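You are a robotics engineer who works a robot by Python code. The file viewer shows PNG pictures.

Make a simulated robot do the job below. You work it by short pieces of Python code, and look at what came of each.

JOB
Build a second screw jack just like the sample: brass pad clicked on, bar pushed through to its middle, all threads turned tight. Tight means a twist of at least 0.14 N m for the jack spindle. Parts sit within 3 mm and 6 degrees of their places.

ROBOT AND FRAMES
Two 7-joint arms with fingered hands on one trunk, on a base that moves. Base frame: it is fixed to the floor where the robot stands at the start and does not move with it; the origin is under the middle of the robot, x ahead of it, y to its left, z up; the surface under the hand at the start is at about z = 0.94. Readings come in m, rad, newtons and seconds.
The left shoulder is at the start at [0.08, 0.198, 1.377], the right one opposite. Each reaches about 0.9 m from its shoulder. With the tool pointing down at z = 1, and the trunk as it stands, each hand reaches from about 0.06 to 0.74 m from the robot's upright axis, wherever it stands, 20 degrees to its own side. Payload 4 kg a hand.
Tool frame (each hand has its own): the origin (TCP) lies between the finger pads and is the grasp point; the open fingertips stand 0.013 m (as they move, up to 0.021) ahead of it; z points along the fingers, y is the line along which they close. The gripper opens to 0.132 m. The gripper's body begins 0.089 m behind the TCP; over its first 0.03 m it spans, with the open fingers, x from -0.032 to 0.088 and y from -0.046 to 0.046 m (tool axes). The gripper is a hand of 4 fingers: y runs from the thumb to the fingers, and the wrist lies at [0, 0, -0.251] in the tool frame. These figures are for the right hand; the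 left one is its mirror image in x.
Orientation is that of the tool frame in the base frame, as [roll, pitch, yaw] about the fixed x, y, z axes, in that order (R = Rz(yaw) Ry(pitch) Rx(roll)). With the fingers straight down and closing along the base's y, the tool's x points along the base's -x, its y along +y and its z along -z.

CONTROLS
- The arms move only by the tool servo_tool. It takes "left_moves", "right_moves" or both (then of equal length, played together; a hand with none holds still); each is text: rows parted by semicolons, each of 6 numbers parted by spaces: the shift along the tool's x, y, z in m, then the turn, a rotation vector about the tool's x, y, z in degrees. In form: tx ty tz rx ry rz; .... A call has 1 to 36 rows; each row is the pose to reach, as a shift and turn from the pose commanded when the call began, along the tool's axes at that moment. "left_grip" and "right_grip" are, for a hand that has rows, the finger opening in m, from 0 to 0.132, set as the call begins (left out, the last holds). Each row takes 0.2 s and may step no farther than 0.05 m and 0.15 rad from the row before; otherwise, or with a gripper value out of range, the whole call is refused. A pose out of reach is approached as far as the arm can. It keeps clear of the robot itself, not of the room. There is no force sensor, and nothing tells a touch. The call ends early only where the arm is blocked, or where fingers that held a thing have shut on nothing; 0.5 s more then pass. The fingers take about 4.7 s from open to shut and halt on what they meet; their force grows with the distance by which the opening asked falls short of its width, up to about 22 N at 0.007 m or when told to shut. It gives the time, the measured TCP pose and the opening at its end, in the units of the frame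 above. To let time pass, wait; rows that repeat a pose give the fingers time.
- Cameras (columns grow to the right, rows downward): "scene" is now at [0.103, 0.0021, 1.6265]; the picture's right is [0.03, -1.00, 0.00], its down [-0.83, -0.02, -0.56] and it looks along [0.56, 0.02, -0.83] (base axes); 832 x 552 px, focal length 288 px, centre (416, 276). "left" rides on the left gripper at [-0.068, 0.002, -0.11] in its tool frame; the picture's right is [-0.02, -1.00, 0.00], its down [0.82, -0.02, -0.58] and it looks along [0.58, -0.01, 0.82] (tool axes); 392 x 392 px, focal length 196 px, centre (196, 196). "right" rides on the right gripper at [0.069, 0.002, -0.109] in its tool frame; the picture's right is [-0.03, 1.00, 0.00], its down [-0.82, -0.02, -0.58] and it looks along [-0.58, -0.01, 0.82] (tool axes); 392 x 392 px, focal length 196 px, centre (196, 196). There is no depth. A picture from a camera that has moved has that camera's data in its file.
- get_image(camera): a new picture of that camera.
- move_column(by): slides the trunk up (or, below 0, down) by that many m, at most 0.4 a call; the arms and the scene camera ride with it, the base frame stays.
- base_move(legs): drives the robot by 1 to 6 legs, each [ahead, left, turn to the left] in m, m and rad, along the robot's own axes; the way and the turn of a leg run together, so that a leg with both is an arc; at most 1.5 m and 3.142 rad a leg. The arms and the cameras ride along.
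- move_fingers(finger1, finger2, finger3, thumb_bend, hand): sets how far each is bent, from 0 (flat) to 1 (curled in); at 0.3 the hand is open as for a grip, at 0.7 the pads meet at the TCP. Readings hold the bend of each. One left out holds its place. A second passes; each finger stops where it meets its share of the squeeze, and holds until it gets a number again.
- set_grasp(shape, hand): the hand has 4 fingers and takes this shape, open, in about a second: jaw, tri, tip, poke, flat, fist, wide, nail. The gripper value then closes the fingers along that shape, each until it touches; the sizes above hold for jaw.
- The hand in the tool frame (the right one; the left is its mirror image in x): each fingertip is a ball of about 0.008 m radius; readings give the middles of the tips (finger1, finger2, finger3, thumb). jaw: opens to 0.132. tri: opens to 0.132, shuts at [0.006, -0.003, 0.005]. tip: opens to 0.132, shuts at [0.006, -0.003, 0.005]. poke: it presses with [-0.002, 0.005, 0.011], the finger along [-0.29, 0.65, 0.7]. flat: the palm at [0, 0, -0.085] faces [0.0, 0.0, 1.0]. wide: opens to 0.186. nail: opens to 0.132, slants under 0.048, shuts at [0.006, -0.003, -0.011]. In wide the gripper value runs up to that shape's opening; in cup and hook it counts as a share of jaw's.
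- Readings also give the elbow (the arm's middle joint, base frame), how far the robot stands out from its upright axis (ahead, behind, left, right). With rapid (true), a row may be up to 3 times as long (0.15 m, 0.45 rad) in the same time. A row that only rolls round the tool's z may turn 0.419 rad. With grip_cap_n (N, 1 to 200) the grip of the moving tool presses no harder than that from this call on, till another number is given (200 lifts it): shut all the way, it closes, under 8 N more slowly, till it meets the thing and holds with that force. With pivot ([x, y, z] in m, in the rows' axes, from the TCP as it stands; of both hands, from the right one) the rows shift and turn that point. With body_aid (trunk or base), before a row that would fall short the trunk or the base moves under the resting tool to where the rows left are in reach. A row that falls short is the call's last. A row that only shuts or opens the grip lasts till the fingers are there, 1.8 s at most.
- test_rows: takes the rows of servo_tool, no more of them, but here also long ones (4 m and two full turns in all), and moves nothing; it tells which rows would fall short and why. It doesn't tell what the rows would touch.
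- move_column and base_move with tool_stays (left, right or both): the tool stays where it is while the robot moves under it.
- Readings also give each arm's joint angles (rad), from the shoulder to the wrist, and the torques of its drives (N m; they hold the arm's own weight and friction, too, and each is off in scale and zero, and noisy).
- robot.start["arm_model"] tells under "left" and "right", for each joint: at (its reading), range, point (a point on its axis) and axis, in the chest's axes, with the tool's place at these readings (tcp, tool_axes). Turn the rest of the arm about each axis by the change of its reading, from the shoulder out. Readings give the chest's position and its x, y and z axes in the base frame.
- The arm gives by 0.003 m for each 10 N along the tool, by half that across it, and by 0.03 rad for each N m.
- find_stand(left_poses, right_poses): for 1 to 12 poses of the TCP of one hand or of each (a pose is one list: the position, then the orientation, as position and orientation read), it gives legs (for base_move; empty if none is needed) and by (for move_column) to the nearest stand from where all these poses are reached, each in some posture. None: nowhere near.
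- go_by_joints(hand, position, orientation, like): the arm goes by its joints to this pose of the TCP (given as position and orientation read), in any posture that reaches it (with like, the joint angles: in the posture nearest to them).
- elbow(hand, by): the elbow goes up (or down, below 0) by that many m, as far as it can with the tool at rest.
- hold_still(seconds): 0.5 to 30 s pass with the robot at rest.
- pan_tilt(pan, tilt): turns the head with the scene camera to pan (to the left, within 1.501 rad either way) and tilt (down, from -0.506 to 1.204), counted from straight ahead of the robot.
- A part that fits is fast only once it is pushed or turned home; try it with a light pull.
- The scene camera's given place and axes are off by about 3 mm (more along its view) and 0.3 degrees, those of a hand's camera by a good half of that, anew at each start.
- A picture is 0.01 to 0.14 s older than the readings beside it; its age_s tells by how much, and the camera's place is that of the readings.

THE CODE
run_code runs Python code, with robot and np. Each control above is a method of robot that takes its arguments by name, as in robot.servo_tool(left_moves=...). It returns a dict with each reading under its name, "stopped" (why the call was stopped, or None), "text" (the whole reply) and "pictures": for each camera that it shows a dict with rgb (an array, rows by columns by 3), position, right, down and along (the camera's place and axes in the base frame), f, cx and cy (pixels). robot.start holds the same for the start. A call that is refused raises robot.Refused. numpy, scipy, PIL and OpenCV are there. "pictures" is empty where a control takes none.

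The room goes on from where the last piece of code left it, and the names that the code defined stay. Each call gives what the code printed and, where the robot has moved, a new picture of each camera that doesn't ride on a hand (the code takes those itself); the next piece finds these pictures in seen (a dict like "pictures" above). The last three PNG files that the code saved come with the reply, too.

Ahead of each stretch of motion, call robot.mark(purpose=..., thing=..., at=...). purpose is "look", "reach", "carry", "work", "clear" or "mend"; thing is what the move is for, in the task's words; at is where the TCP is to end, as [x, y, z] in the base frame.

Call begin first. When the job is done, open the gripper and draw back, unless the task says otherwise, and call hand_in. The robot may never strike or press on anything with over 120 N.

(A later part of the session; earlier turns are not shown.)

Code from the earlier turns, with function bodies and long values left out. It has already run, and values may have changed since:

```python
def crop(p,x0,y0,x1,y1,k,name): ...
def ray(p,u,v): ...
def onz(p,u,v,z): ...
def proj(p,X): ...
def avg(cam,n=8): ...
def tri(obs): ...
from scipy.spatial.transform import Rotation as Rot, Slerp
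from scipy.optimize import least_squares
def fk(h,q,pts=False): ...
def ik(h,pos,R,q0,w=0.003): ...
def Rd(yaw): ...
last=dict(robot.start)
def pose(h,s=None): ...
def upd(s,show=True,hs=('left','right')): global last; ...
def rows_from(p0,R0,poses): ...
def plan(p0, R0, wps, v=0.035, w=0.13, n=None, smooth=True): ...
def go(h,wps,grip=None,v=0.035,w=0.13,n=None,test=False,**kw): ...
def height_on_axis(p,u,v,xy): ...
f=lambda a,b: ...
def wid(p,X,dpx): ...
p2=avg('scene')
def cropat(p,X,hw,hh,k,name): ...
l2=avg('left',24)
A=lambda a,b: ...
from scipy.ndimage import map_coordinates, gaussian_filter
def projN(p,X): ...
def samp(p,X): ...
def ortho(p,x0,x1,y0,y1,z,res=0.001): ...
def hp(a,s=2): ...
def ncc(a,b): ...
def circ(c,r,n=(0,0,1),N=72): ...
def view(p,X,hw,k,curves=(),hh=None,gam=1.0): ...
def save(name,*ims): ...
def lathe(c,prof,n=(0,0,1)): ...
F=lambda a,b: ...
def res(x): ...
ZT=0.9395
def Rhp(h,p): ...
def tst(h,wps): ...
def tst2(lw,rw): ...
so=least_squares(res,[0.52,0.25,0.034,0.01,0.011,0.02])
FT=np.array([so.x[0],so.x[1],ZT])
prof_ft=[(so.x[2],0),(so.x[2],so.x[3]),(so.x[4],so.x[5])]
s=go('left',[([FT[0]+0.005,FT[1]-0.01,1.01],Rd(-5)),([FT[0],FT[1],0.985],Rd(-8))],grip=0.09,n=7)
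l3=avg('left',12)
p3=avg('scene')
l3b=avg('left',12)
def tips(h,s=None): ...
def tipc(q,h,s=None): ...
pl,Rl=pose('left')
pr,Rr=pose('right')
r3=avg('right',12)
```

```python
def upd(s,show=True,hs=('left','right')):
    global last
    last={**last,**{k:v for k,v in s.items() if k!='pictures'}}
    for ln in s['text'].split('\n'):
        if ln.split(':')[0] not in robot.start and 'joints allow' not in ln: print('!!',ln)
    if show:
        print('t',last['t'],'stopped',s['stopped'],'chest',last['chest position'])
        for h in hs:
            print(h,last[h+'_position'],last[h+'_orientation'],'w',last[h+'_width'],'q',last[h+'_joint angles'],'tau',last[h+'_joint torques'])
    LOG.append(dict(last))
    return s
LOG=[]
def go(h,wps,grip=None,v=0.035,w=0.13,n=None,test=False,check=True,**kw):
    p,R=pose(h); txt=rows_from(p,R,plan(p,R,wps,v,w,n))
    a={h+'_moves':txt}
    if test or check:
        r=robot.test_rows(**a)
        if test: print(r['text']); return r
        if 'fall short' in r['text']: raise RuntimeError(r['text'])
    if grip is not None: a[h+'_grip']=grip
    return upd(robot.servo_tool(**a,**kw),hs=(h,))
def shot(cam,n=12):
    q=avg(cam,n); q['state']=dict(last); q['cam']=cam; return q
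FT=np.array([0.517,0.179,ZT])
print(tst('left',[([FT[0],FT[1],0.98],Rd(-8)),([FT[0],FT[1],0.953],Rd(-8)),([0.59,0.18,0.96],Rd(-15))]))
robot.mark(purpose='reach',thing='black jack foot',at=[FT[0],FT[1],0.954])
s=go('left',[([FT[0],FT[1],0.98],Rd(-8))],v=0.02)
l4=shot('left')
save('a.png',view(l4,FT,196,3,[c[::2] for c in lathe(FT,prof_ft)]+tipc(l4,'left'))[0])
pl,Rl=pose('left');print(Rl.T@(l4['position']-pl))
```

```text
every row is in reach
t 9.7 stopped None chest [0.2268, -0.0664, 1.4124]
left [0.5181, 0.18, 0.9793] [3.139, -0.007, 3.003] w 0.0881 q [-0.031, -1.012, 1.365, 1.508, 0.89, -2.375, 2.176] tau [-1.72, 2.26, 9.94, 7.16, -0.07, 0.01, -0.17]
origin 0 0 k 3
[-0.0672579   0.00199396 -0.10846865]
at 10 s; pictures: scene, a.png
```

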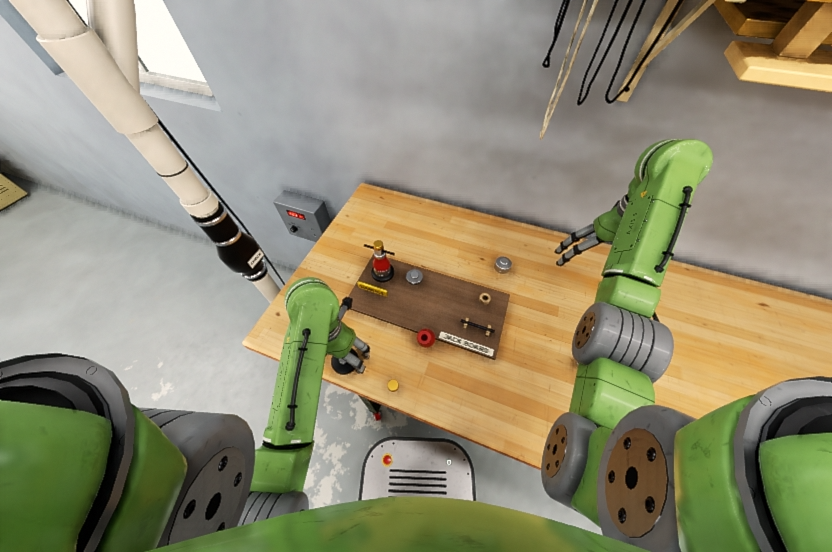

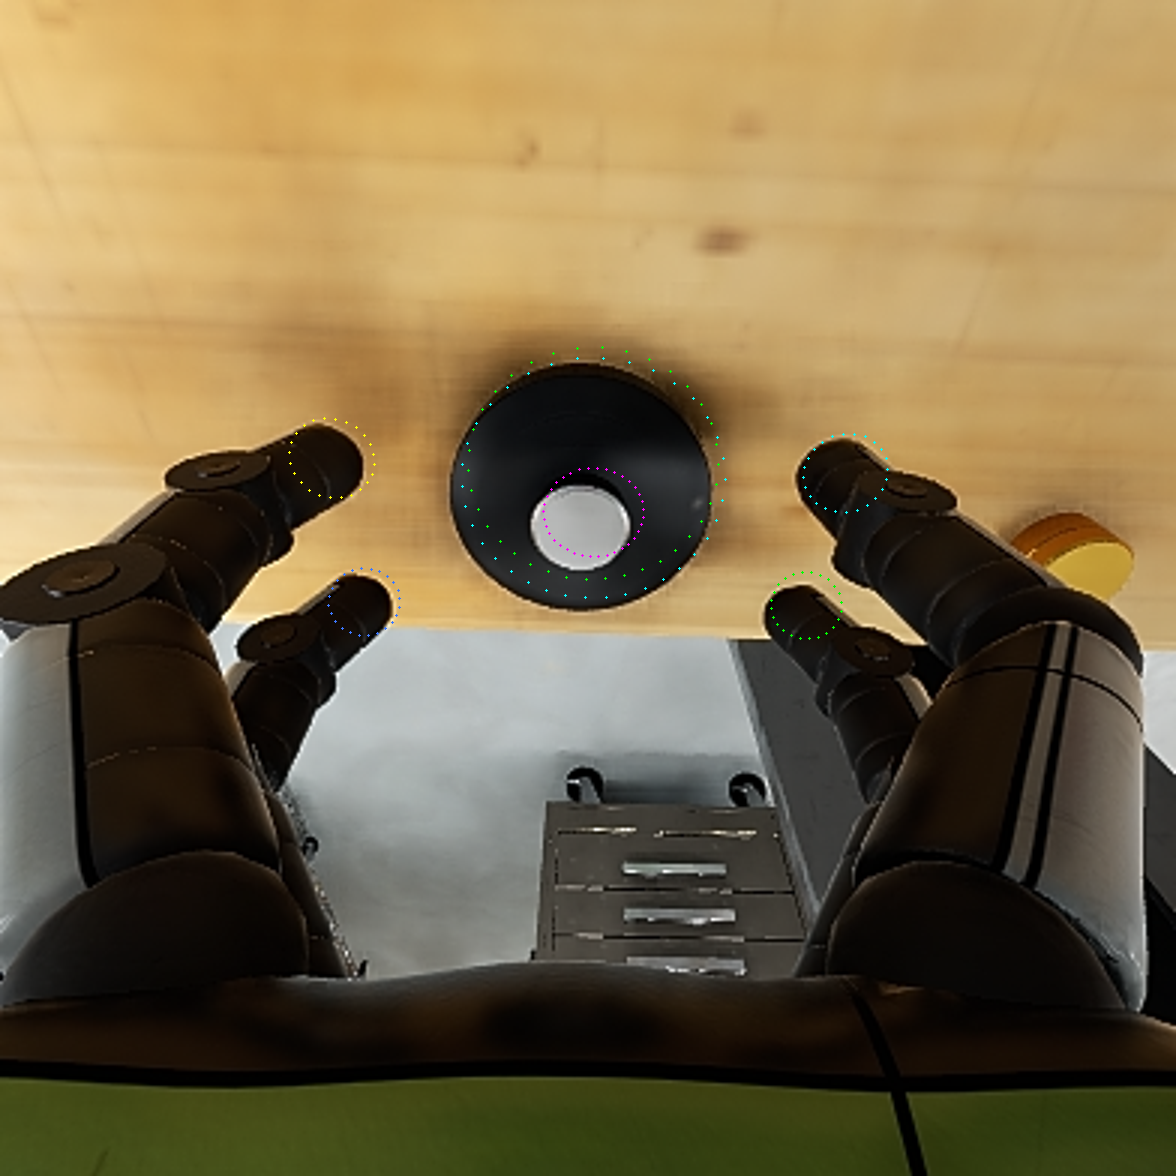

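```python
FT=np.array([0.5148,0.1805,ZT])
s=go('left',[([FT[0],FT[1],0.9532],Rd(-8))],v=0.012,grip=0.078)
Z='0 0 0 0 0 0'
def grip(h,w,n=1,**kw):
    s=upd(robot.servo_tool(**{h+'_moves':'; '.join([Z]*n),h+'_grip':w},**kw),hs=(h,)); print(last[h+'_fingertips'],last[h+'_bend']); return s
s=grip('left',0.048,grip_cap_n=15)
l5=shot('left')
pl,Rl=pose('left');print(Rl.T@(l5['position']-pl))
save('a.png',view(l5,FT,110,5,[c[::2] for c in lathe([pl[0],pl[1],ZT],prof_ft)]+tipc(l5,'left'),gam=0.7)[0])
```

```text
t 10.9 stopped None chest [0.2259, -0.0677, 1.4129]
left [0.5145, 0.1806, 0.9535] [-3.142, 0.004, 3.004] w 0.0757 q [-0.021, -0.983, 1.271, 1.522, 0.826, -2.271, 2.096] tau [-1.59, 2.37, 8.4, 5.41, -0.01, 0.13, -0.17]
t 12.4 stopped None chest [0.2269, -0.0659, 1.4127]
left [0.5157, 0.1794, 0.9535] [-3.142, 0.004, 3.002] w 0.0522 q [-0.021, -0.983, 1.269, 1.522, 0.826, -2.271, 2.096] tau [-2.21, 1.28, 8.16, 5.89, 0.12, 0.2, -0.2]
[[-0.0176, 0.0348, 0.0055], [0.0182, 0.0341, 0.0048], [0.0183, -0.0325, 0.0054], [-0.0194, -0.0327, 0.0049]] [0.54, 0.54, 0.55, 0.54]
[-0.0659081   0.00338662 -0.10893587]
origin 86 62 k 5
at 12 s; pictures: scene, a.png
```

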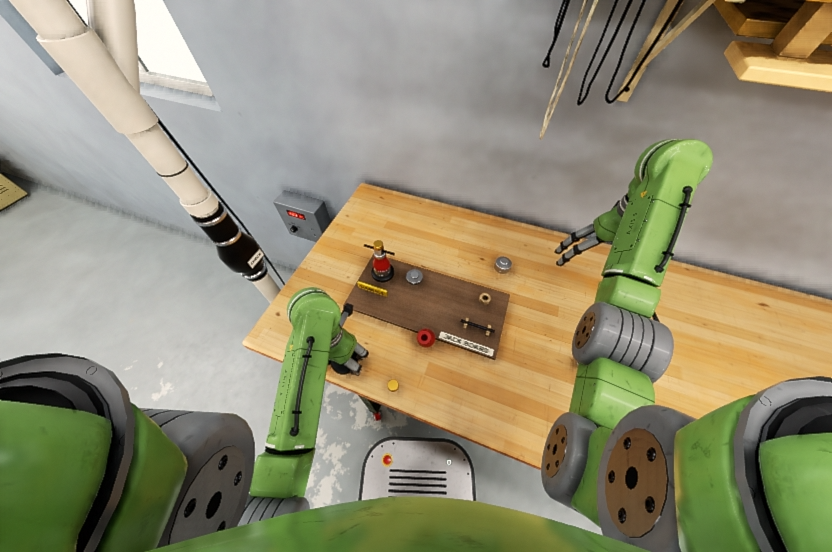

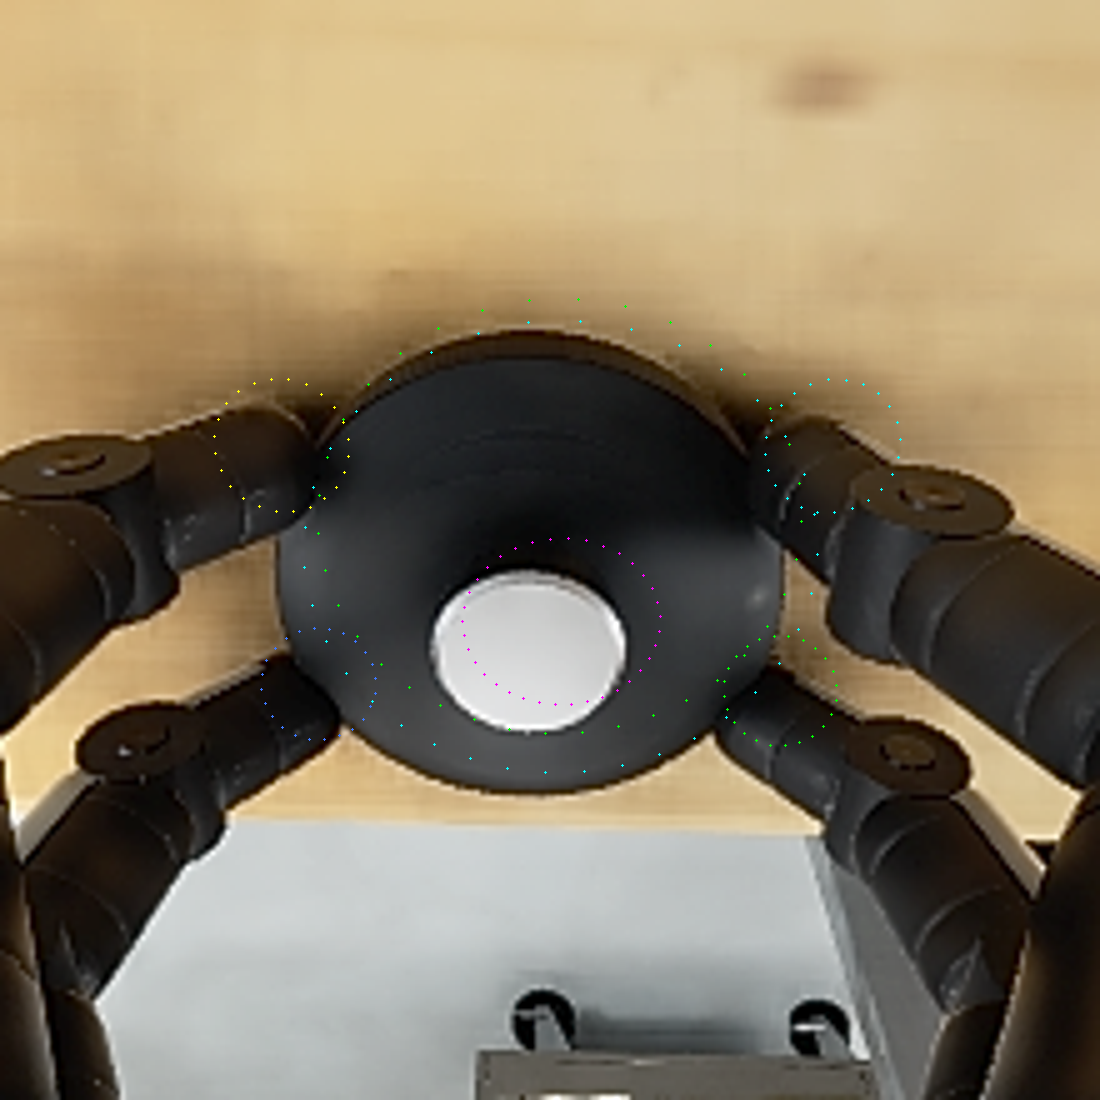

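```python
CMD={'left':(np.array([0.5149,0.1803,0.9533]),Rd(-8)),'right':(np.array([0.8181,-0.3636,1.119]),Rd(2.2))}
RES={'left':[],'right':[]}
def go(h,wps,grip=None,v=0.035,w=0.13,n=None,test=False,check=True,poses=None,**kw):
    p,R=CMD[h]; ps=poses or plan(p,R,wps,v,w,n); txt=rows_from(p,R,ps)
    a={h+'_moves':txt}
    if test or check:
        r=robot.test_rows(**a)
        if test: print(r['text']); return r
        if 'fall short' in r['text']: raise RuntimeError(r['text'])
    if grip is not None: a[h+'_grip']=grip
    s=upd(robot.servo_tool(**a,**kw),hs=(h,))
    after(h,s,ps[-1])
    return s
def after(h,s,tg):
    pm,Rm=pose(h)
    if s['stopped'] or 'out of reach' in s['text']:
        CMD[h]=(pm,Rm); RES[h]=[]; print('CMD reset')
    else:
        CMD[h]=(np.array(tg[0],float),tg[1])
        e=np.r_[(pm-CMD[h][0])*1000,Rot.from_matrix(Rm@CMD[h][1].T).as_rotvec(degrees=True)]
        RES[h].append(e); print(h,'meas-cmd mm/deg',e.round(2))
B=np.array([0.590,0.180,ZT])
robot.mark(purpose='carry',thing='black jack foot',at=[B[0],B[1],0.9535])
s=go('left',[([0.522,0.1803,0.961],Rd(-8)),([B[0]-0.006,B[1],0.961],Rd(-14)),([B[0],B[1],0.9535],Rd(-15))],v=0.016)
l6=shot('left')
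save('a.png',view(l6,B,196,3,[c[::2] for c in lathe(B,prof_ft)],gam=0.7)[0])
```

```text
t 14.2 stopped None chest [0.2287, -0.0668, 1.413]
left [0.5897, 0.1795, 0.9544] [-3.135, 0.006, 2.877] w 0.0526 q [-0.058, -0.691, 1.283, 1.236, 0.848, -2.3, 2.028] tau [-2.1, 6.7, 12.63, 8.53, 0.0, 0.16, -0.2]
left meas-cmd mm/deg [-0.3  -0.5   0.9  -0.45 -0.23 -0.16]
origin 0 0 k 3
at 14 s; pictures: scene, a.png
```

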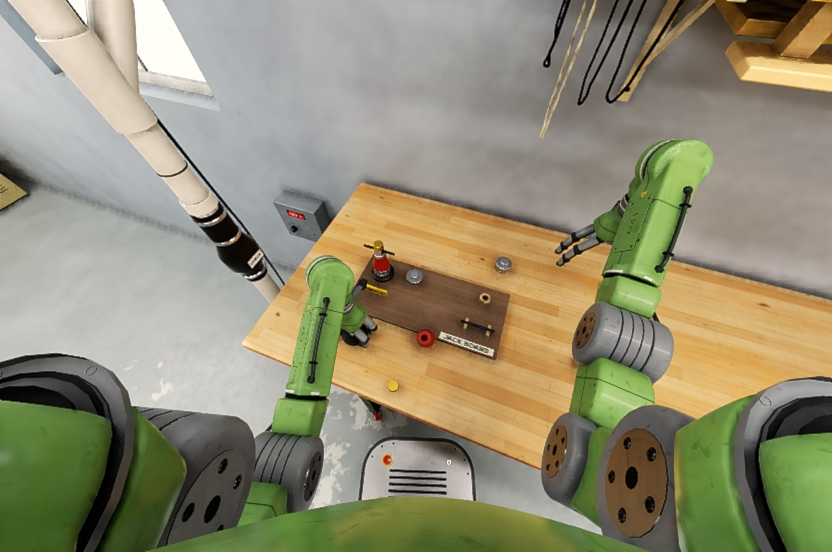

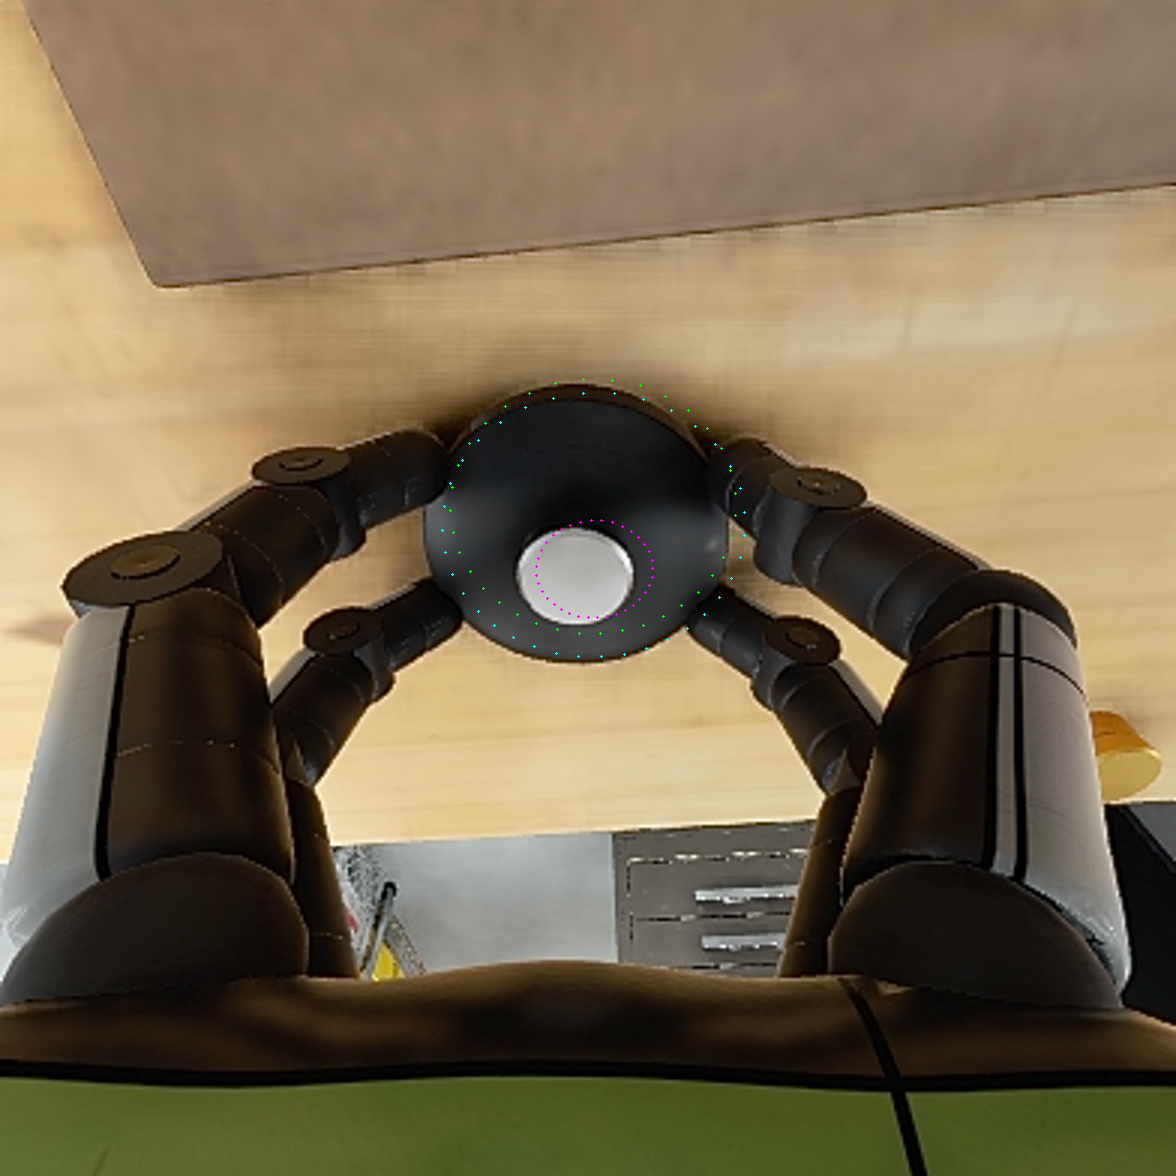

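```python
RL=Rhp(-45,12); dL=np.array([np.cos(np.radians(-45)),np.sin(np.radians(-45)),0])
LS=np.array([B[0],B[1],0.982])-0.068*dL
wl=[([B[0],B[1],0.99],Rhp(-17,86)),([0.585,0.225,1.02],Rhp(-32,55)),(LS+[0.008,0.004,0.018],Rhp(-42,25)),(LS,RL)]
r=go('left',wl,test=True)
if 'fall short' not in r['text']:
    robot.mark(purpose='clear',thing='black jack foot',at=list(LS))
    grip('left',0.076)
    s=go('left',wl,grip=0.09,v=0.025)
    l7=shot('left',16)
    save('a.png',view(l7,B,196,3,[c[::2] for c in lathe(B,prof_ft)],gam=0.8)[0])
    im,fs=view(l7,[0.791,0.153,1.0],45,12); save('b.png',im)
```

```text
every row is in reach
left fingertips at the last pose, as now bent (base frame): [[0.572, 0.247, 0.999], [0.567, 0.252, 0.964], [0.519, 0.204, 0.964], [0.525, 0.199, 1.0]]
t 15.6 stopped None chest [0.2263, -0.0663, 1.4124]
left [0.5892, 0.1797, 0.9543] [-3.139, 0.006, 2.877] w 0.0752 q [-0.058, -0.691, 1.281, 1.237, 0.846, -2.297, 2.025] tau [-1.78, 5.36, 10.93, 6.76, 0.0, 0.08, -0.19]
[[-0.0174, 0.0469, 0.0053], [0.0187, 0.047, 0.005], [0.0182, -0.0464, 0.0055], [-0.0193, -0.0446, 0.0053]] [0.46, 0.46, 0.47, 0.48]
!! stopped in row 5 (left hand): the arm was blocked (arm near the robot's body); the commanded pose is now the measured one
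t 17.4 stopped stopped in row 5 (left hand): the arm was blocked (arm near the robot's body); the commanded pose is now the measured one chest [0.2264, -0.0665, 1.4093]
left [0.5881, 0.1902, 0.9948] [-3.126, 0.178, 2.796] w 0.0882 q [0.054, -0.817, 1.309, 1.459, 0.937, -2.271, 1.847] tau [-1.65, 4.13, 10.67, 7.46, 0.21, 0.21, -0.15]
CMD reset
origin 0 0 k 3
origin 0 0 k 12
at 17 s; pictures: scene, a.png, b.png
```

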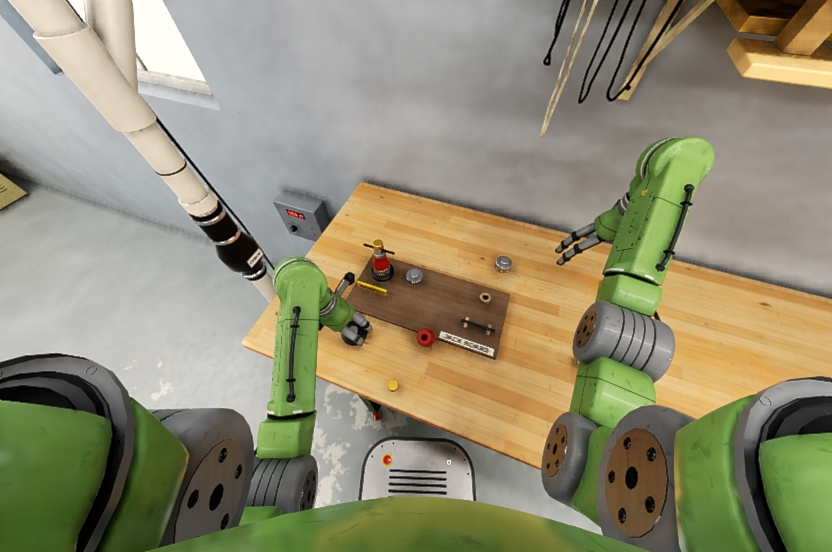

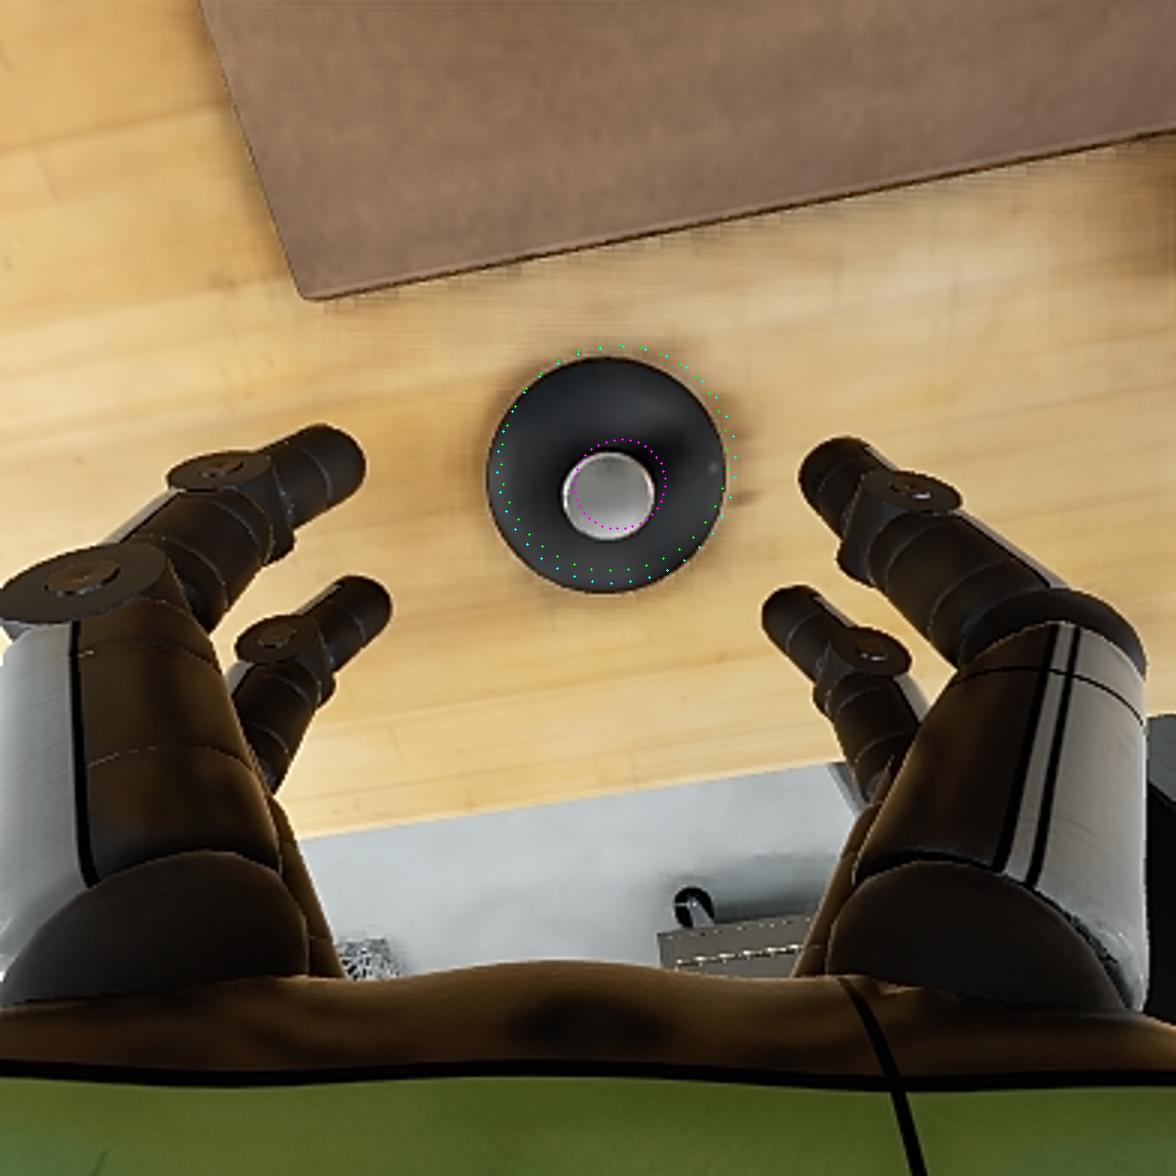

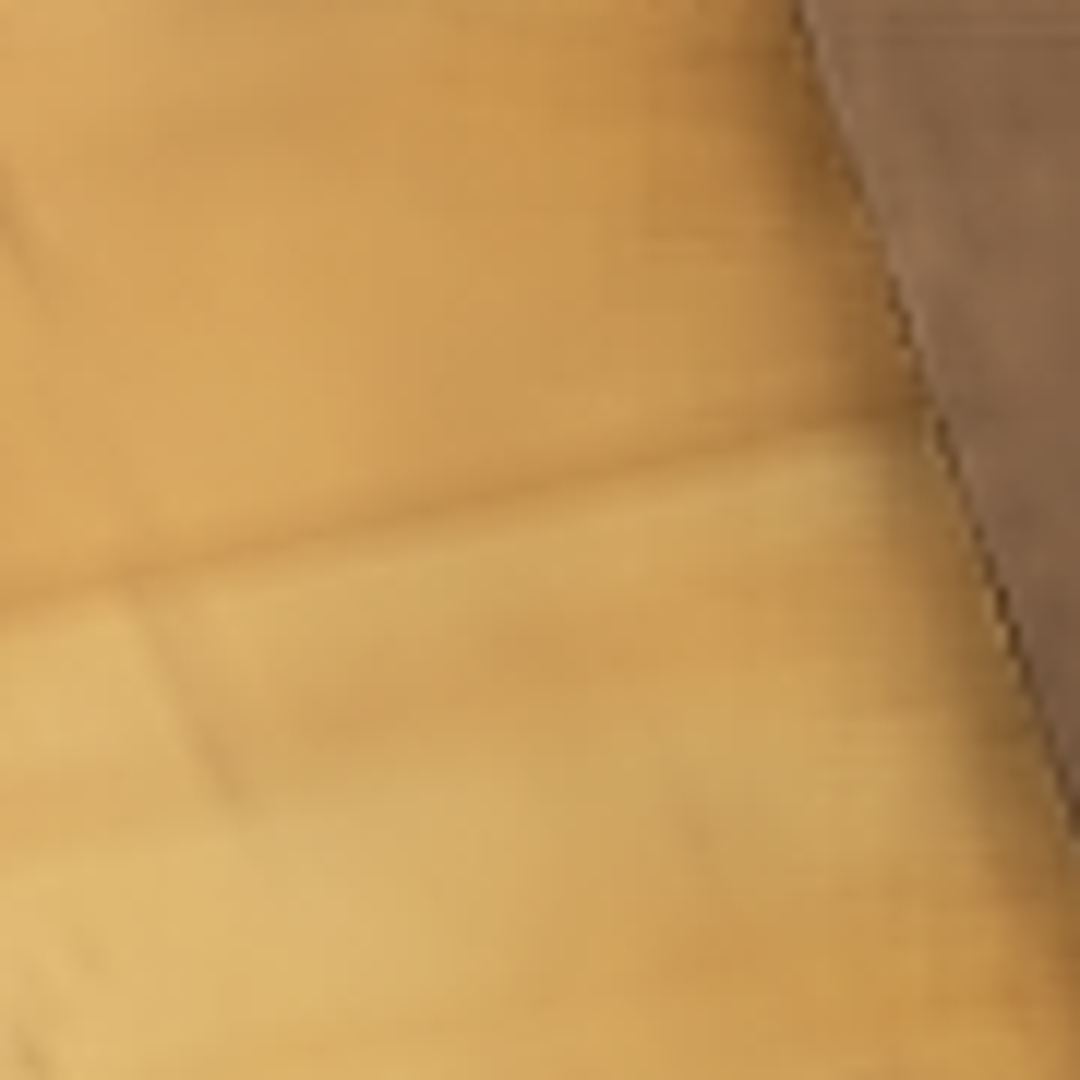

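```python
def chest(): return np.array(last['chest position']),np.array(last['chest axes']).T
def ikb(h,p,R,q0,w=0.002):
    c,Rc=chest(); return ik(h,Rc.T@(np.array(p)-c),Rc.T@R,np.array(q0),w)
def fkb(h,q):
    c,Rc=chest(); p,R=fk(h,q); return c+Rc@p,Rc@R
def sim(h,ps,q=None):
    q=np.array(last[h+'_joint angles']) if q is None else q
    for p,R in ps:
        q,e=ikb(h,p,R,q); P=fk(h,q,True)[2]
        print(np.round(p,3),q.round(2),'e%.3f'%e,'j3',P[2].round(3),'j4',P[3].round(3))
    return q
qn=np.array(last['left_joint angles'])
print(fk('left',[0.106,-1.042,1.511,1.463,0.984,-2.501,2.278],True)[2][2:4].round(3), fk('left',qn,True)[2][2:4].round(3))
for like in ([1,0,0,1.3,2,-2.5,0],[1,-0.3,0.5,1.2,2,-2.5,0],[1,0.2,-0.4,1.5,2,-2.5,0]):
    q,e=ikb('left',LS,RL,like); print(q.round(2),e)
qt,e=ikb('left',LS+[0,0,0.01],RL,[1,0,0,1.3,2,-2.5,0])
ps=[fkb('left',qn+(qt-qn)*t) for t in np.linspace(0,1,11)[1:]]
for p,R in ps: print(p.round(3),R[:,2].round(2),R[:,1].round(2))
sim('left',ps)
```

```text
[[-0.066  0.182 -0.085]
 [ 0.042  0.194 -0.218]] [[-0.044  0.191 -0.115]
 [ 0.068  0.197 -0.246]]
[ 1.02 -0.32  0.26  1.59  2.39 -2.59  0.93] 5.097536160459286e-05
[ 1.02 -0.57  0.78  1.22  2.3  -2.53  0.78] 3.467641942379799e-05
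[ 1.02  0.01 -0.39  1.94  2.41 -2.61  0.97] 5.6334652932330666e-05
[0.576 0.187 0.976] [ 0.15 -0.19 -0.97] [ 0.39  0.91 -0.12]
[0.568 0.184 0.961] [ 0.15 -0.31 -0.94] [ 0.45  0.87 -0.21]
[0.561 0.181 0.952] [ 0.17 -0.42 -0.89] [ 0.5   0.82 -0.29]
[0.557 0.18  0.947] [ 0.22 -0.52 -0.83] [ 0.55  0.77 -0.33]
[0.554 0.18  0.946] [ 0.28 -0.6  -0.75] [ 0.6   0.72 -0.35]
[0.553 0.183 0.949] [ 0.35 -0.67 -0.66] [ 0.65  0.68 -0.34]
[0.552 0.19  0.956] [ 0.43 -0.71 -0.56] [ 0.7   0.66 -0.29]
[0.55  0.199 0.965] [ 0.52 -0.73 -0.45] [ 0.73  0.65 -0.22]
[0.547 0.212 0.978] [ 0.61 -0.72 -0.33] [ 0.73  0.67 -0.12]
[0.542 0.228 0.992] [ 0.69 -0.69 -0.21] [0.71 0.71 0.  ]
[0.576 0.187 0.976] [ 0.15 -0.81  1.27  1.42  1.06 -2.26  1.73] e0.000 j3 [-0.042  0.179 -0.116] j4 [ 0.065  0.195 -0.25 ]
[0.568 0.184 0.961] [ 0.25 -0.8   1.24  1.39  1.18 -2.26  1.6 ] e0.000 j3 [-0.038  0.168 -0.117] j4 [ 0.063  0.193 -0.254]
[0.561 0.181 0.952] [ 0.35 -0.79  1.2   1.35  1.3  -2.27  1.48] e0.000 j3 [-0.033  0.157 -0.118] j4 [ 0.062  0.191 -0.257]
[0.557 0.18  0.947] [ 0.44 -0.77  1.17  1.31  1.43 -2.28  1.36] e0.000 j3 [-0.027  0.147 -0.12 ] j4 [ 0.062  0.189 -0.261]
[0.554 0.18  0.946] [ 0.54 -0.76  1.14  1.28  1.56 -2.3   1.24] e0.000 j3 [-0.02   0.138 -0.122] j4 [ 0.062  0.187 -0.265]
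[0.553 0.183 0.949] [ 0.64 -0.74  1.11  1.24  1.69 -2.33  1.12] e0.000 j3 [-0.012  0.13  -0.124] j4 [ 0.063  0.186 -0.268]
[0.552 0.19  0.956] [ 0.73 -0.72  1.08  1.19  1.83 -2.36  1.01] e0.000 j3 [-0.004  0.123 -0.126] j4 [ 0.065  0.185 -0.271]
[0.55  0.199 0.965] [ 0.83 -0.71  1.05  1.15  1.97 -2.4   0.91] e0.000 j3 [ 0.005  0.117 -0.128] j4 [ 0.067  0.184 -0.273]
[0.547 0.212 0.978] [ 0.93 -0.69  1.03  1.11  2.12 -2.45  0.81] e0.000 j3 [ 0.015  0.112 -0.129] j4 [ 0.068  0.184 -0.276]
[0.542 0.228 0.992] [ 1.02 -0.68  1.01  1.07  2.27 -2.51  0.72] e0.000 j3 [ 0.024  0.108 -0.131] j4 [ 0.071  0.184 -0.278]
at 17 s; pictures: none, as the robot has not moved
```

```python
HL=-52
RL=Rhp(HL,12); dL=np.array([np.cos(np.radians(HL)),np.sin(np.radians(HL)),0])
LS=np.array([B[0],B[1],0.982])-0.068*dL
wl=[([0.63,0.185,1.005],Rhp(-30,70)),([0.668,0.18,1.01],Rhp(-44,48)),([0.655,0.19,1.012],Rhp(-50,26)),([0.60,0.215,1.012],Rhp(HL,14)),(LS+[0.005,0,0.015],RL),(LS,RL)]
ps=plan(*CMD['left'],wl,0.02,0.11)
sim('left',ps)
r=go('left',wl,v=0.02,w=0.11,test=True)
```

```text
[0.599 0.189 0.998] [ 0.06 -0.78  1.29  1.45  0.95 -2.24  1.79] e0.000 j3 [-0.039  0.19  -0.119] j4 [ 0.074  0.197 -0.248]
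[0.615 0.187 1.001] [ 0.09 -0.74  1.25  1.47  0.97 -2.19  1.67] e0.000 j3 [-0.034  0.187 -0.124] j4 [ 0.078  0.197 -0.253]
[0.63  0.185 1.005] [ 0.13 -0.7   1.21  1.48  1.01 -2.13  1.55] e0.000 j3 [-0.029  0.184 -0.128] j4 [ 0.082  0.198 -0.258]
[0.641 0.184 1.006] [ 0.18 -0.68  1.17  1.48  1.08 -2.08  1.43] e0.000 j3 [-0.025  0.179 -0.131] j4 [ 0.084  0.198 -0.262]
[0.65  0.182 1.008] [ 0.23 -0.65  1.13  1.47  1.16 -2.04  1.31] e0.000 j3 [-0.021  0.174 -0.133] j4 [ 0.086  0.199 -0.266]
[0.658 0.181 1.009] [ 0.28 -0.62  1.09  1.45  1.25 -2.    1.2 ] e0.000 j3 [-0.015  0.17  -0.137] j4 [ 0.09   0.201 -0.27 ]
[0.664 0.181 1.01 ] [ 0.33 -0.59  1.06  1.42  1.34 -1.98  1.08] e0.000 j3 [-0.009  0.167 -0.14 ] j4 [ 0.093  0.202 -0.273]
[0.665 0.183 1.01 ] [ 0.4  -0.57  1.02  1.4   1.46 -1.97  0.99] e0.000 j3 [-0.005  0.162 -0.141] j4 [ 0.092  0.203 -0.277]
[0.661 0.185 1.011] [ 0.46 -0.56  0.99  1.36  1.58 -1.98  0.9 ] e0.000 j3 [-0.001  0.158 -0.142] j4 [ 0.092  0.204 -0.28 ]
[0.657 0.188 1.012] [ 0.52 -0.53  0.96  1.31  1.7  -2.01  0.82] e0.000 j3 [ 0.005  0.155 -0.144] j4 [ 0.093  0.206 -0.283]
[0.649 0.192 1.012] [ 0.58 -0.51  0.93  1.26  1.83 -2.06  0.76] e0.000 j3 [ 0.01   0.152 -0.146] j4 [ 0.094  0.208 -0.285]
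[0.634 0.199 1.012] [ 0.65 -0.51  0.92  1.22  1.94 -2.14  0.74] e0.000 j3 [ 0.013  0.148 -0.146] j4 [ 0.092  0.208 -0.286]
[0.617 0.207 1.012] [ 0.72 -0.51  0.91  1.18  2.06 -2.25  0.74] e0.000 j3 [ 0.017  0.143 -0.146] j4 [ 0.091  0.208 -0.287]
[0.599 0.215 1.01 ] [ 0.79 -0.5   0.91  1.12  2.18 -2.36  0.75] e0.000 j3 [ 0.022  0.14  -0.147] j4 [ 0.092  0.21  -0.287]
[0.582 0.222 1.006] [ 0.85 -0.52  0.92  1.09  2.25 -2.46  0.79] e0.000 j3 [ 0.024  0.135 -0.146] j4 [ 0.09   0.21  -0.286]
[0.566 0.228 1.   ] [ 0.91 -0.52  0.93  1.04  2.32 -2.56  0.81] e0.000 j3 [ 0.027  0.131 -0.145] j4 [ 0.089  0.211 -0.285]
[0.554 0.232 0.991] [ 0.95 -0.52  0.94  1.    2.36 -2.63  0.83] e0.000 j3 [ 0.03   0.13  -0.146] j4 [ 0.089  0.212 -0.285]
[0.548 0.234 0.982] [ 0.97 -0.51  0.92  0.98  2.36 -2.65  0.81] e0.000 j3 [ 0.033  0.13  -0.147] j4 [ 0.09   0.213 -0.286]
every row is in reach
left fingertips at the last pose, as now bent (base frame): [[0.595, 0.258, 0.999], [0.59, 0.264, 0.964], [0.507, 0.199, 0.964], [0.512, 0.193, 1.0]]
at 17 s; pictures: scene
```

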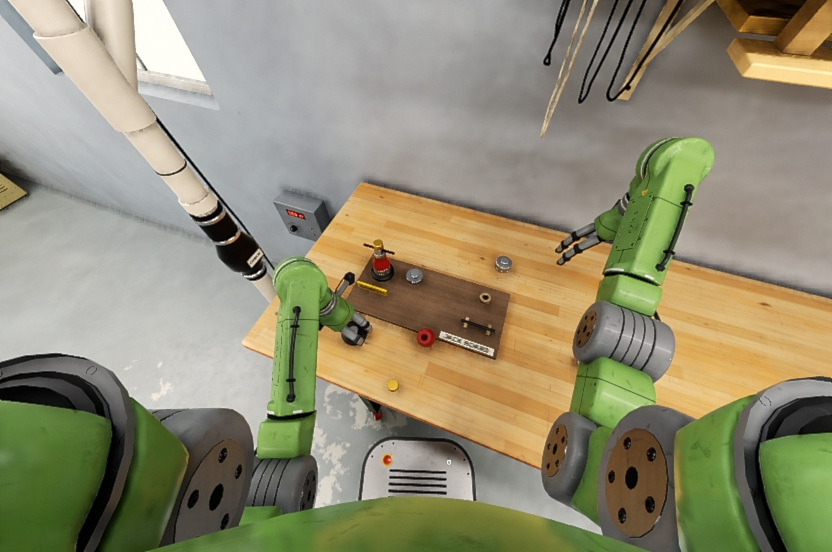

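```python
robot.mark(purpose='reach',thing='side of the jack, to steady it',at=list(LS))
s=go('left',None,poses=ps[:12])
l8=shot('left',16)
if not s['stopped']:
    s=go('left',None,poses=ps[12:])
l9=shot('left',16)
save('a.png',view(l9,B,196,3,[c[::2] for c in lathe(B,prof_ft)],gam=0.8)[0])
im,fs=view(l8,[0.791,0.153,1.0],100,7,hh=70); save('b.png',im)
```

```text
t 20.7 stopped None chest [0.2264, -0.0667, 1.4048]
left [0.6345, 0.1993, 1.0132] [3.138, 1.197, 2.252] w 0.0883 q [0.653, -0.504, 0.878, 1.281, 1.955, -2.155, 0.773] tau [-2.24, 5.85, 10.53, 6.59, 1.03, 0.71, -0.24]
left meas-cmd mm/deg [ 0.12 -0.07  1.2   0.01 -0.15 -0.03]
t 22.3 stopped None chest [0.2266, -0.0662, 1.405]
left [0.5481, 0.2327, 0.9817] [-3.133, 1.368, 2.245] w 0.0883 q [0.974, -0.501, 0.89, 1.023, 2.403, -2.688, 0.86] tau [-2.19, 4.85, 9.45, 6.13, 0.87, 0.73, -0.17]
left meas-cmd mm/deg [-0.04 -0.88 -0.3  -0.36 -0.16  0.15]
origin 0 0 k 3
origin 11 18 k 7
at 22 s; pictures: scene, a.png, b.png
```

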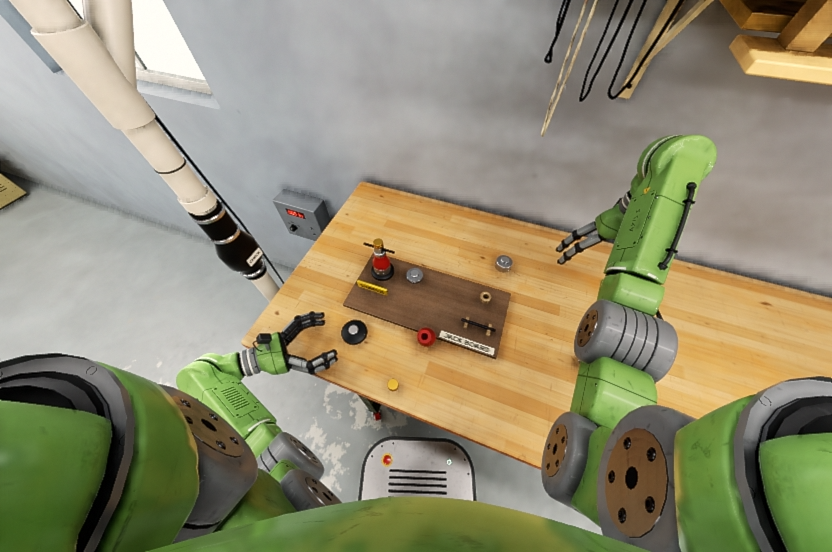

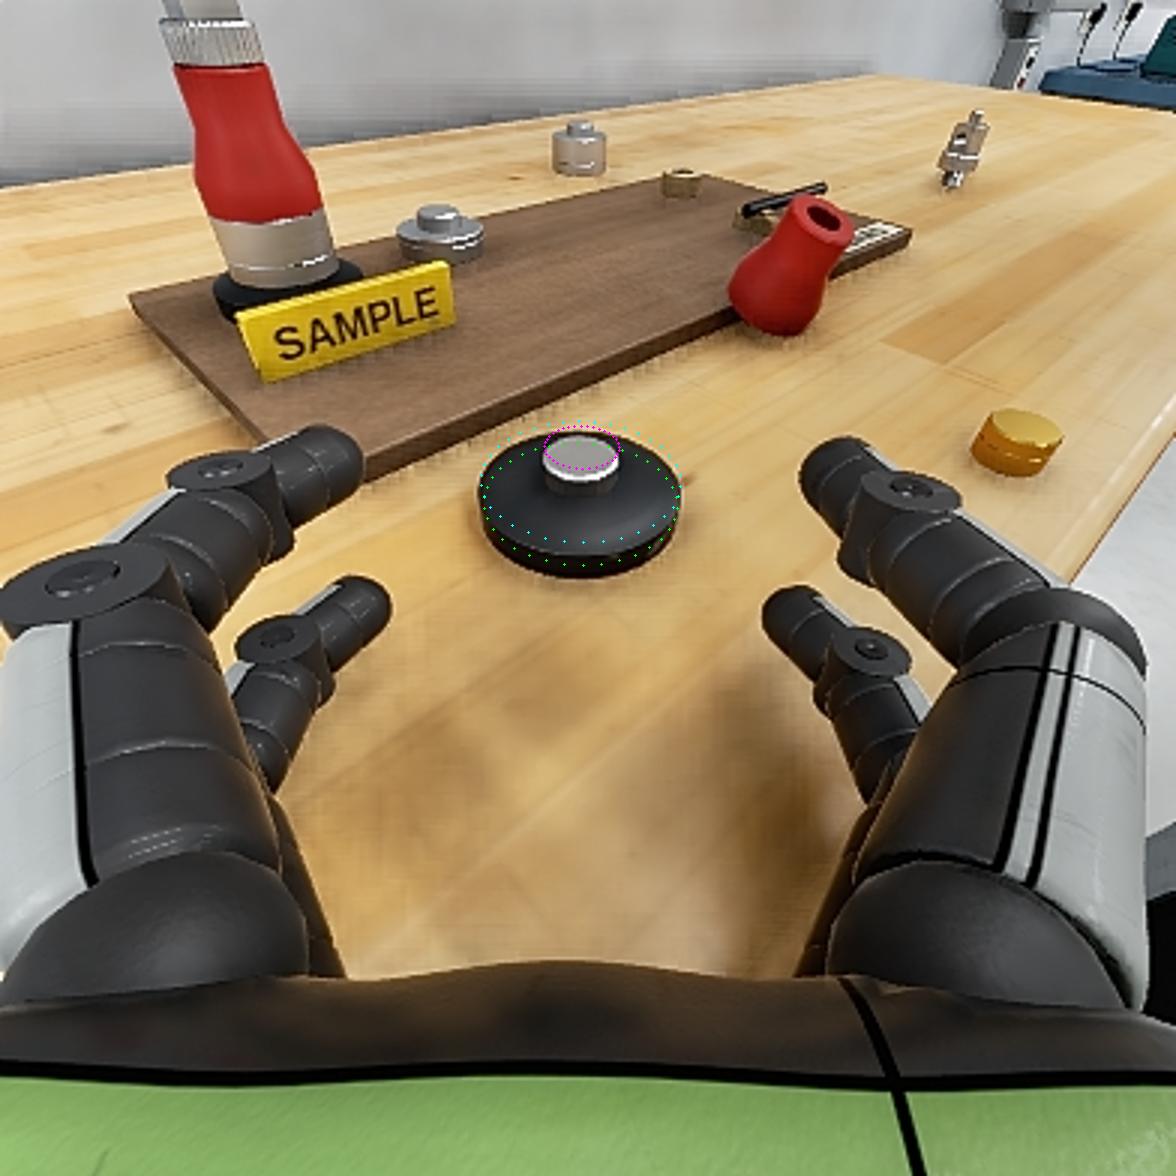

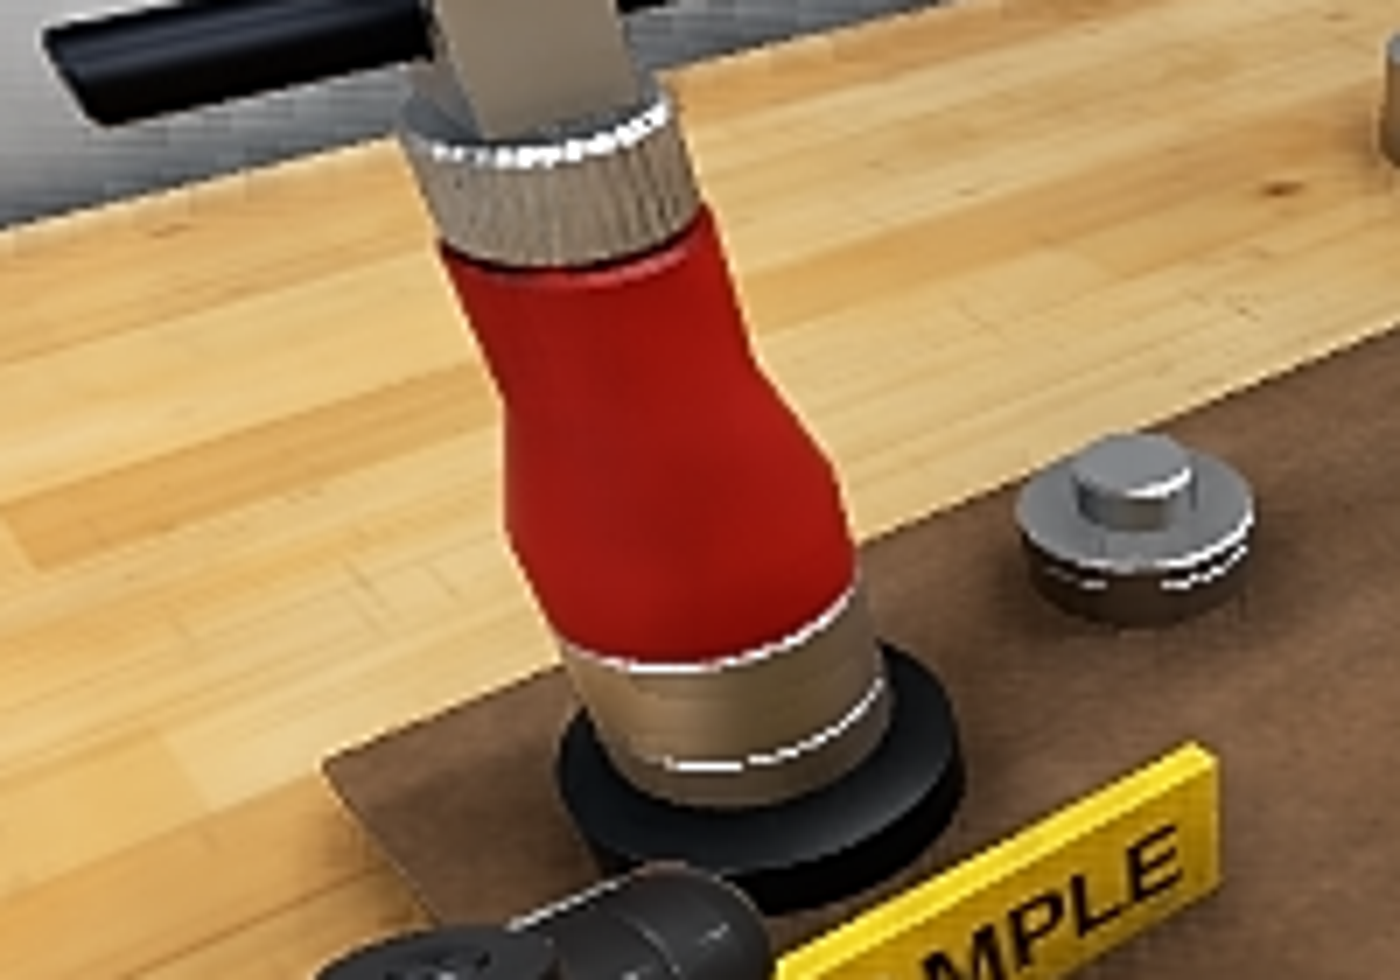

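```python
def camR(q): 
    M=np.array([q['right'],q['down'],q['along']]).T; return Rot.from_matrix(M).as_matrix()
def mount_of(q):
    p,R=pose(q['cam'],q['state']); return R.T@(q['position']-p),R.T@camR(q)
ms=[mount_of(q) for q in (l4,l5,l6,l7,l8,l9)]
print(np.array([m[0] for m in ms]).round(4))
MR=Rot.from_matrix([m[1] for m in ms]); print((MR*MR.mean().inv()).as_rotvec(degrees=True).round(2))
MOUNT={'left':(np.mean([m[0] for m in ms]+[[-0.068,0.002,-0.11],[-0.0679,0.0033,-0.1085]],0),MR.mean().as_matrix())}
print(MOUNT)
CORR={'left':np.zeros(6),'right':np.zeros(6)}
def fused(q):
    h=q['cam']; p,R=pose(h,q['state']); mp,mR=MOUNT[h]
    R2=camR(q)@mR.T
    Rs=[R,R2]+([q['cmd'][1]]*2 if 'cmd' in q else [])
    Rf=Rot.from_matrix(Rs).mean().as_matrix()
    P=[p,q['position']-Rf@mp]+([q['cmd'][0]]*2 if 'cmd' in q else [])
    return np.mean(P,0),Rf
def cal(q,corr=None,T=None):
    h=q['cam']; corr=CORR[h] if corr is None else corr
    p,R=T or fused(q); mp,mR=MOUNT[h]
    Rc=R@Rot.from_rotvec(corr[3:]).as_matrix()@mR
    o=dict(q); o['position']=p+R@(mp+corr[:3]); o['right'],o['down'],o['along']=Rc.T; o['tcp']=(p,R)
    return o
def shot(cam,n=12):
    q=avg(cam,n); q['state']=dict(last); q['cam']=cam
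    if cam in CMD: q['cmd']=CMD[cam]
    return q
l5['cmd']=(np.array([0.5149,0.1803,0.9535]),Rd(-8)); l6['cmd']=(np.array([0.59,0.18,0.954]),Rd(-15)); l8['cmd']=ps[11]; l9['cmd']=ps[-1]; l4['cmd']=(np.array([0.517,0.179,0.98]),Rd(-8))
def snap(q,C,ctr,rng=5,ch=(1,1,1),sign=0,minc=8):
    # snap projected points of curve C to the strongest edge along the normal
    uv=projN(q,C); tg=np.gradient(uv,axis=0); nr=np.c_[tg[:,1],-tg[:,0]]; nr/=np.linalg.norm(nr,axis=1)[:,None]
    nr*=np.sign(((uv-proj(q,ctr))*nr).sum(1))[:,None]
    g=(q['rgb'].astype(float)@np.array(ch,float))/np.abs(ch).sum(); t=np.arange(-rng,rng+.01,0.1); out=[]
    for a,n in zip(uv,nr):
        P=a+np.outer(t,n)-0.5; v=map_coordinates(g,[P[:,1],P[:,0]],order=1); d=gaussian_filter(v,5,order=1)*10
        d=np.abs(d) if sign==0 else d*sign
        i=np.argmax(d)
        if d[i]>minc and 2<i<len(t)-3: out.append(a+t[i]*n)
    return np.array(out)
def cdist(q,uv,c,r,n=(0,0,1)):
    n=np.array(n,float);n/=np.linalg.norm(n)
    d=q['along']+np.outer((uv[:,0]-q['cx'])/q['f'],q['right'])+np.outer((uv[:,1]-q['cy'])/q['f'],q['down'])
    X=q['position']+d*(((np.array(c)-q['position'])@n)/(d@n))[:,None]
    return np.linalg.norm(X-c,axis=1)-r
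CORR['left']=np.array([-0.002,-0.0028,0.0015,0,0,0])
obs=[];ims=[]
for q,c,i in [(l4,FT,0),(l6,B,1),(l7,B,1),(l9,B,1)]:
    qq=cal(q); ctr=c+[0,0,0.0209]
    st=snap(qq,circ(ctr,0.0122),ctr,4,sign=-1,minc=25)
    ctr=c+[0,0,0.0095]; C=circ(ctr,0.0339); far=((C-ctr)[:,:2]*(C-qq['position'])[:,:2]).sum(1)>0.0006
    tp=np.vstack([snap(qq,C[k-1:k+2],ctr,4,ch=(1,0,0),sign=1,minc=35).reshape(-1,2)[1:2] for k in range(1,len(C)-1) if far[k]])
    obs.append((q,i,st,tp))
def res2(x):
    corr=x[:6]; cs=[x[6:8],x[8:10]]; zt,r,h,rs,hs=x[10:15]; out=[]
    for j,(q,i,st,tp) in enumerate(obs):
        p,R=fused(q); qq=cal(q,corr,(p+x[15+3*j:18+3*j],R))
        out+=list(cdist(qq,st,[*cs[i],zt+hs],rs)/0.0005)+list(cdist(qq,tp,[*cs[i],zt+h],r)/0.0005)
    out+=list(corr[:3]/0.002)+list(corr[3:]/0.003)+list((cs[1]-(fused(l6)[0][:2]+x[18:20]))/0.0007)+[(zt-0.9395)/0.001,(h-0.0095)/0.0007]+list(x[15:]/0.0006)
    return out
so=least_squares(res2,np.r_[CORR['left'],FT[:2],B[:2],ZT,0.034,0.0095,0.012,0.021,np.zeros(12)],loss='soft_l1',x_scale=0.001)
print((so.x*1000).round(1),[(len(o[2]),len(o[3])) for o in obs],np.std(so.fun))
```

```text
[[-0.0673  0.002  -0.1085]
 [-0.0659  0.0034 -0.1089]
 [-0.0687  0.0035 -0.1086]
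 [-0.0673  0.0022 -0.1092]
 [-0.0668  0.0008 -0.11  ]
 [-0.0663  0.0009 -0.1129]]
[[ 0.01 -0.08  0.05]
 [ 0.11  0.06 -0.01]
 [-0.13 -0.04 -0.02]
 [ 0.06 -0.05 -0.1 ]
 [-0.19  0.05  0.03]
 [ 0.15  0.06  0.04]]
{'left': (array([-0.0672828 ,  0.00227443, -0.10957281]), array([[-2.54191391e-02,  8.15391975e-01,  5.78350927e-01],
       [-9.99676620e-01, -2.03145758e-02, -1.52962096e-02],
       [-7.23452849e-04, -5.78552716e-01,  8.15644672e-01]]))}
[-8.000e-01 -2.600e+00  1.900e+00 -1.300e+00 -2.800e+00 -1.800e+00
  5.143e+02  1.796e+02  5.892e+02  1.809e+02  9.398e+02  3.400e+01
  9.700e+00  1.200e+01  2.110e+01  0.000e+00  0.000e+00  0.000e+00
 -4.000e-01  1.000e-01  0.000e+00  0.000e+00 -2.000e-01 -0.000e+00
  4.000e-01  1.000e-01 -1.000e-01] [(73, 40), (73, 22), (73, 43), (73, 38)] 0.4278638330940844
at 22 s; pictures: none, as the robot has not moved
```

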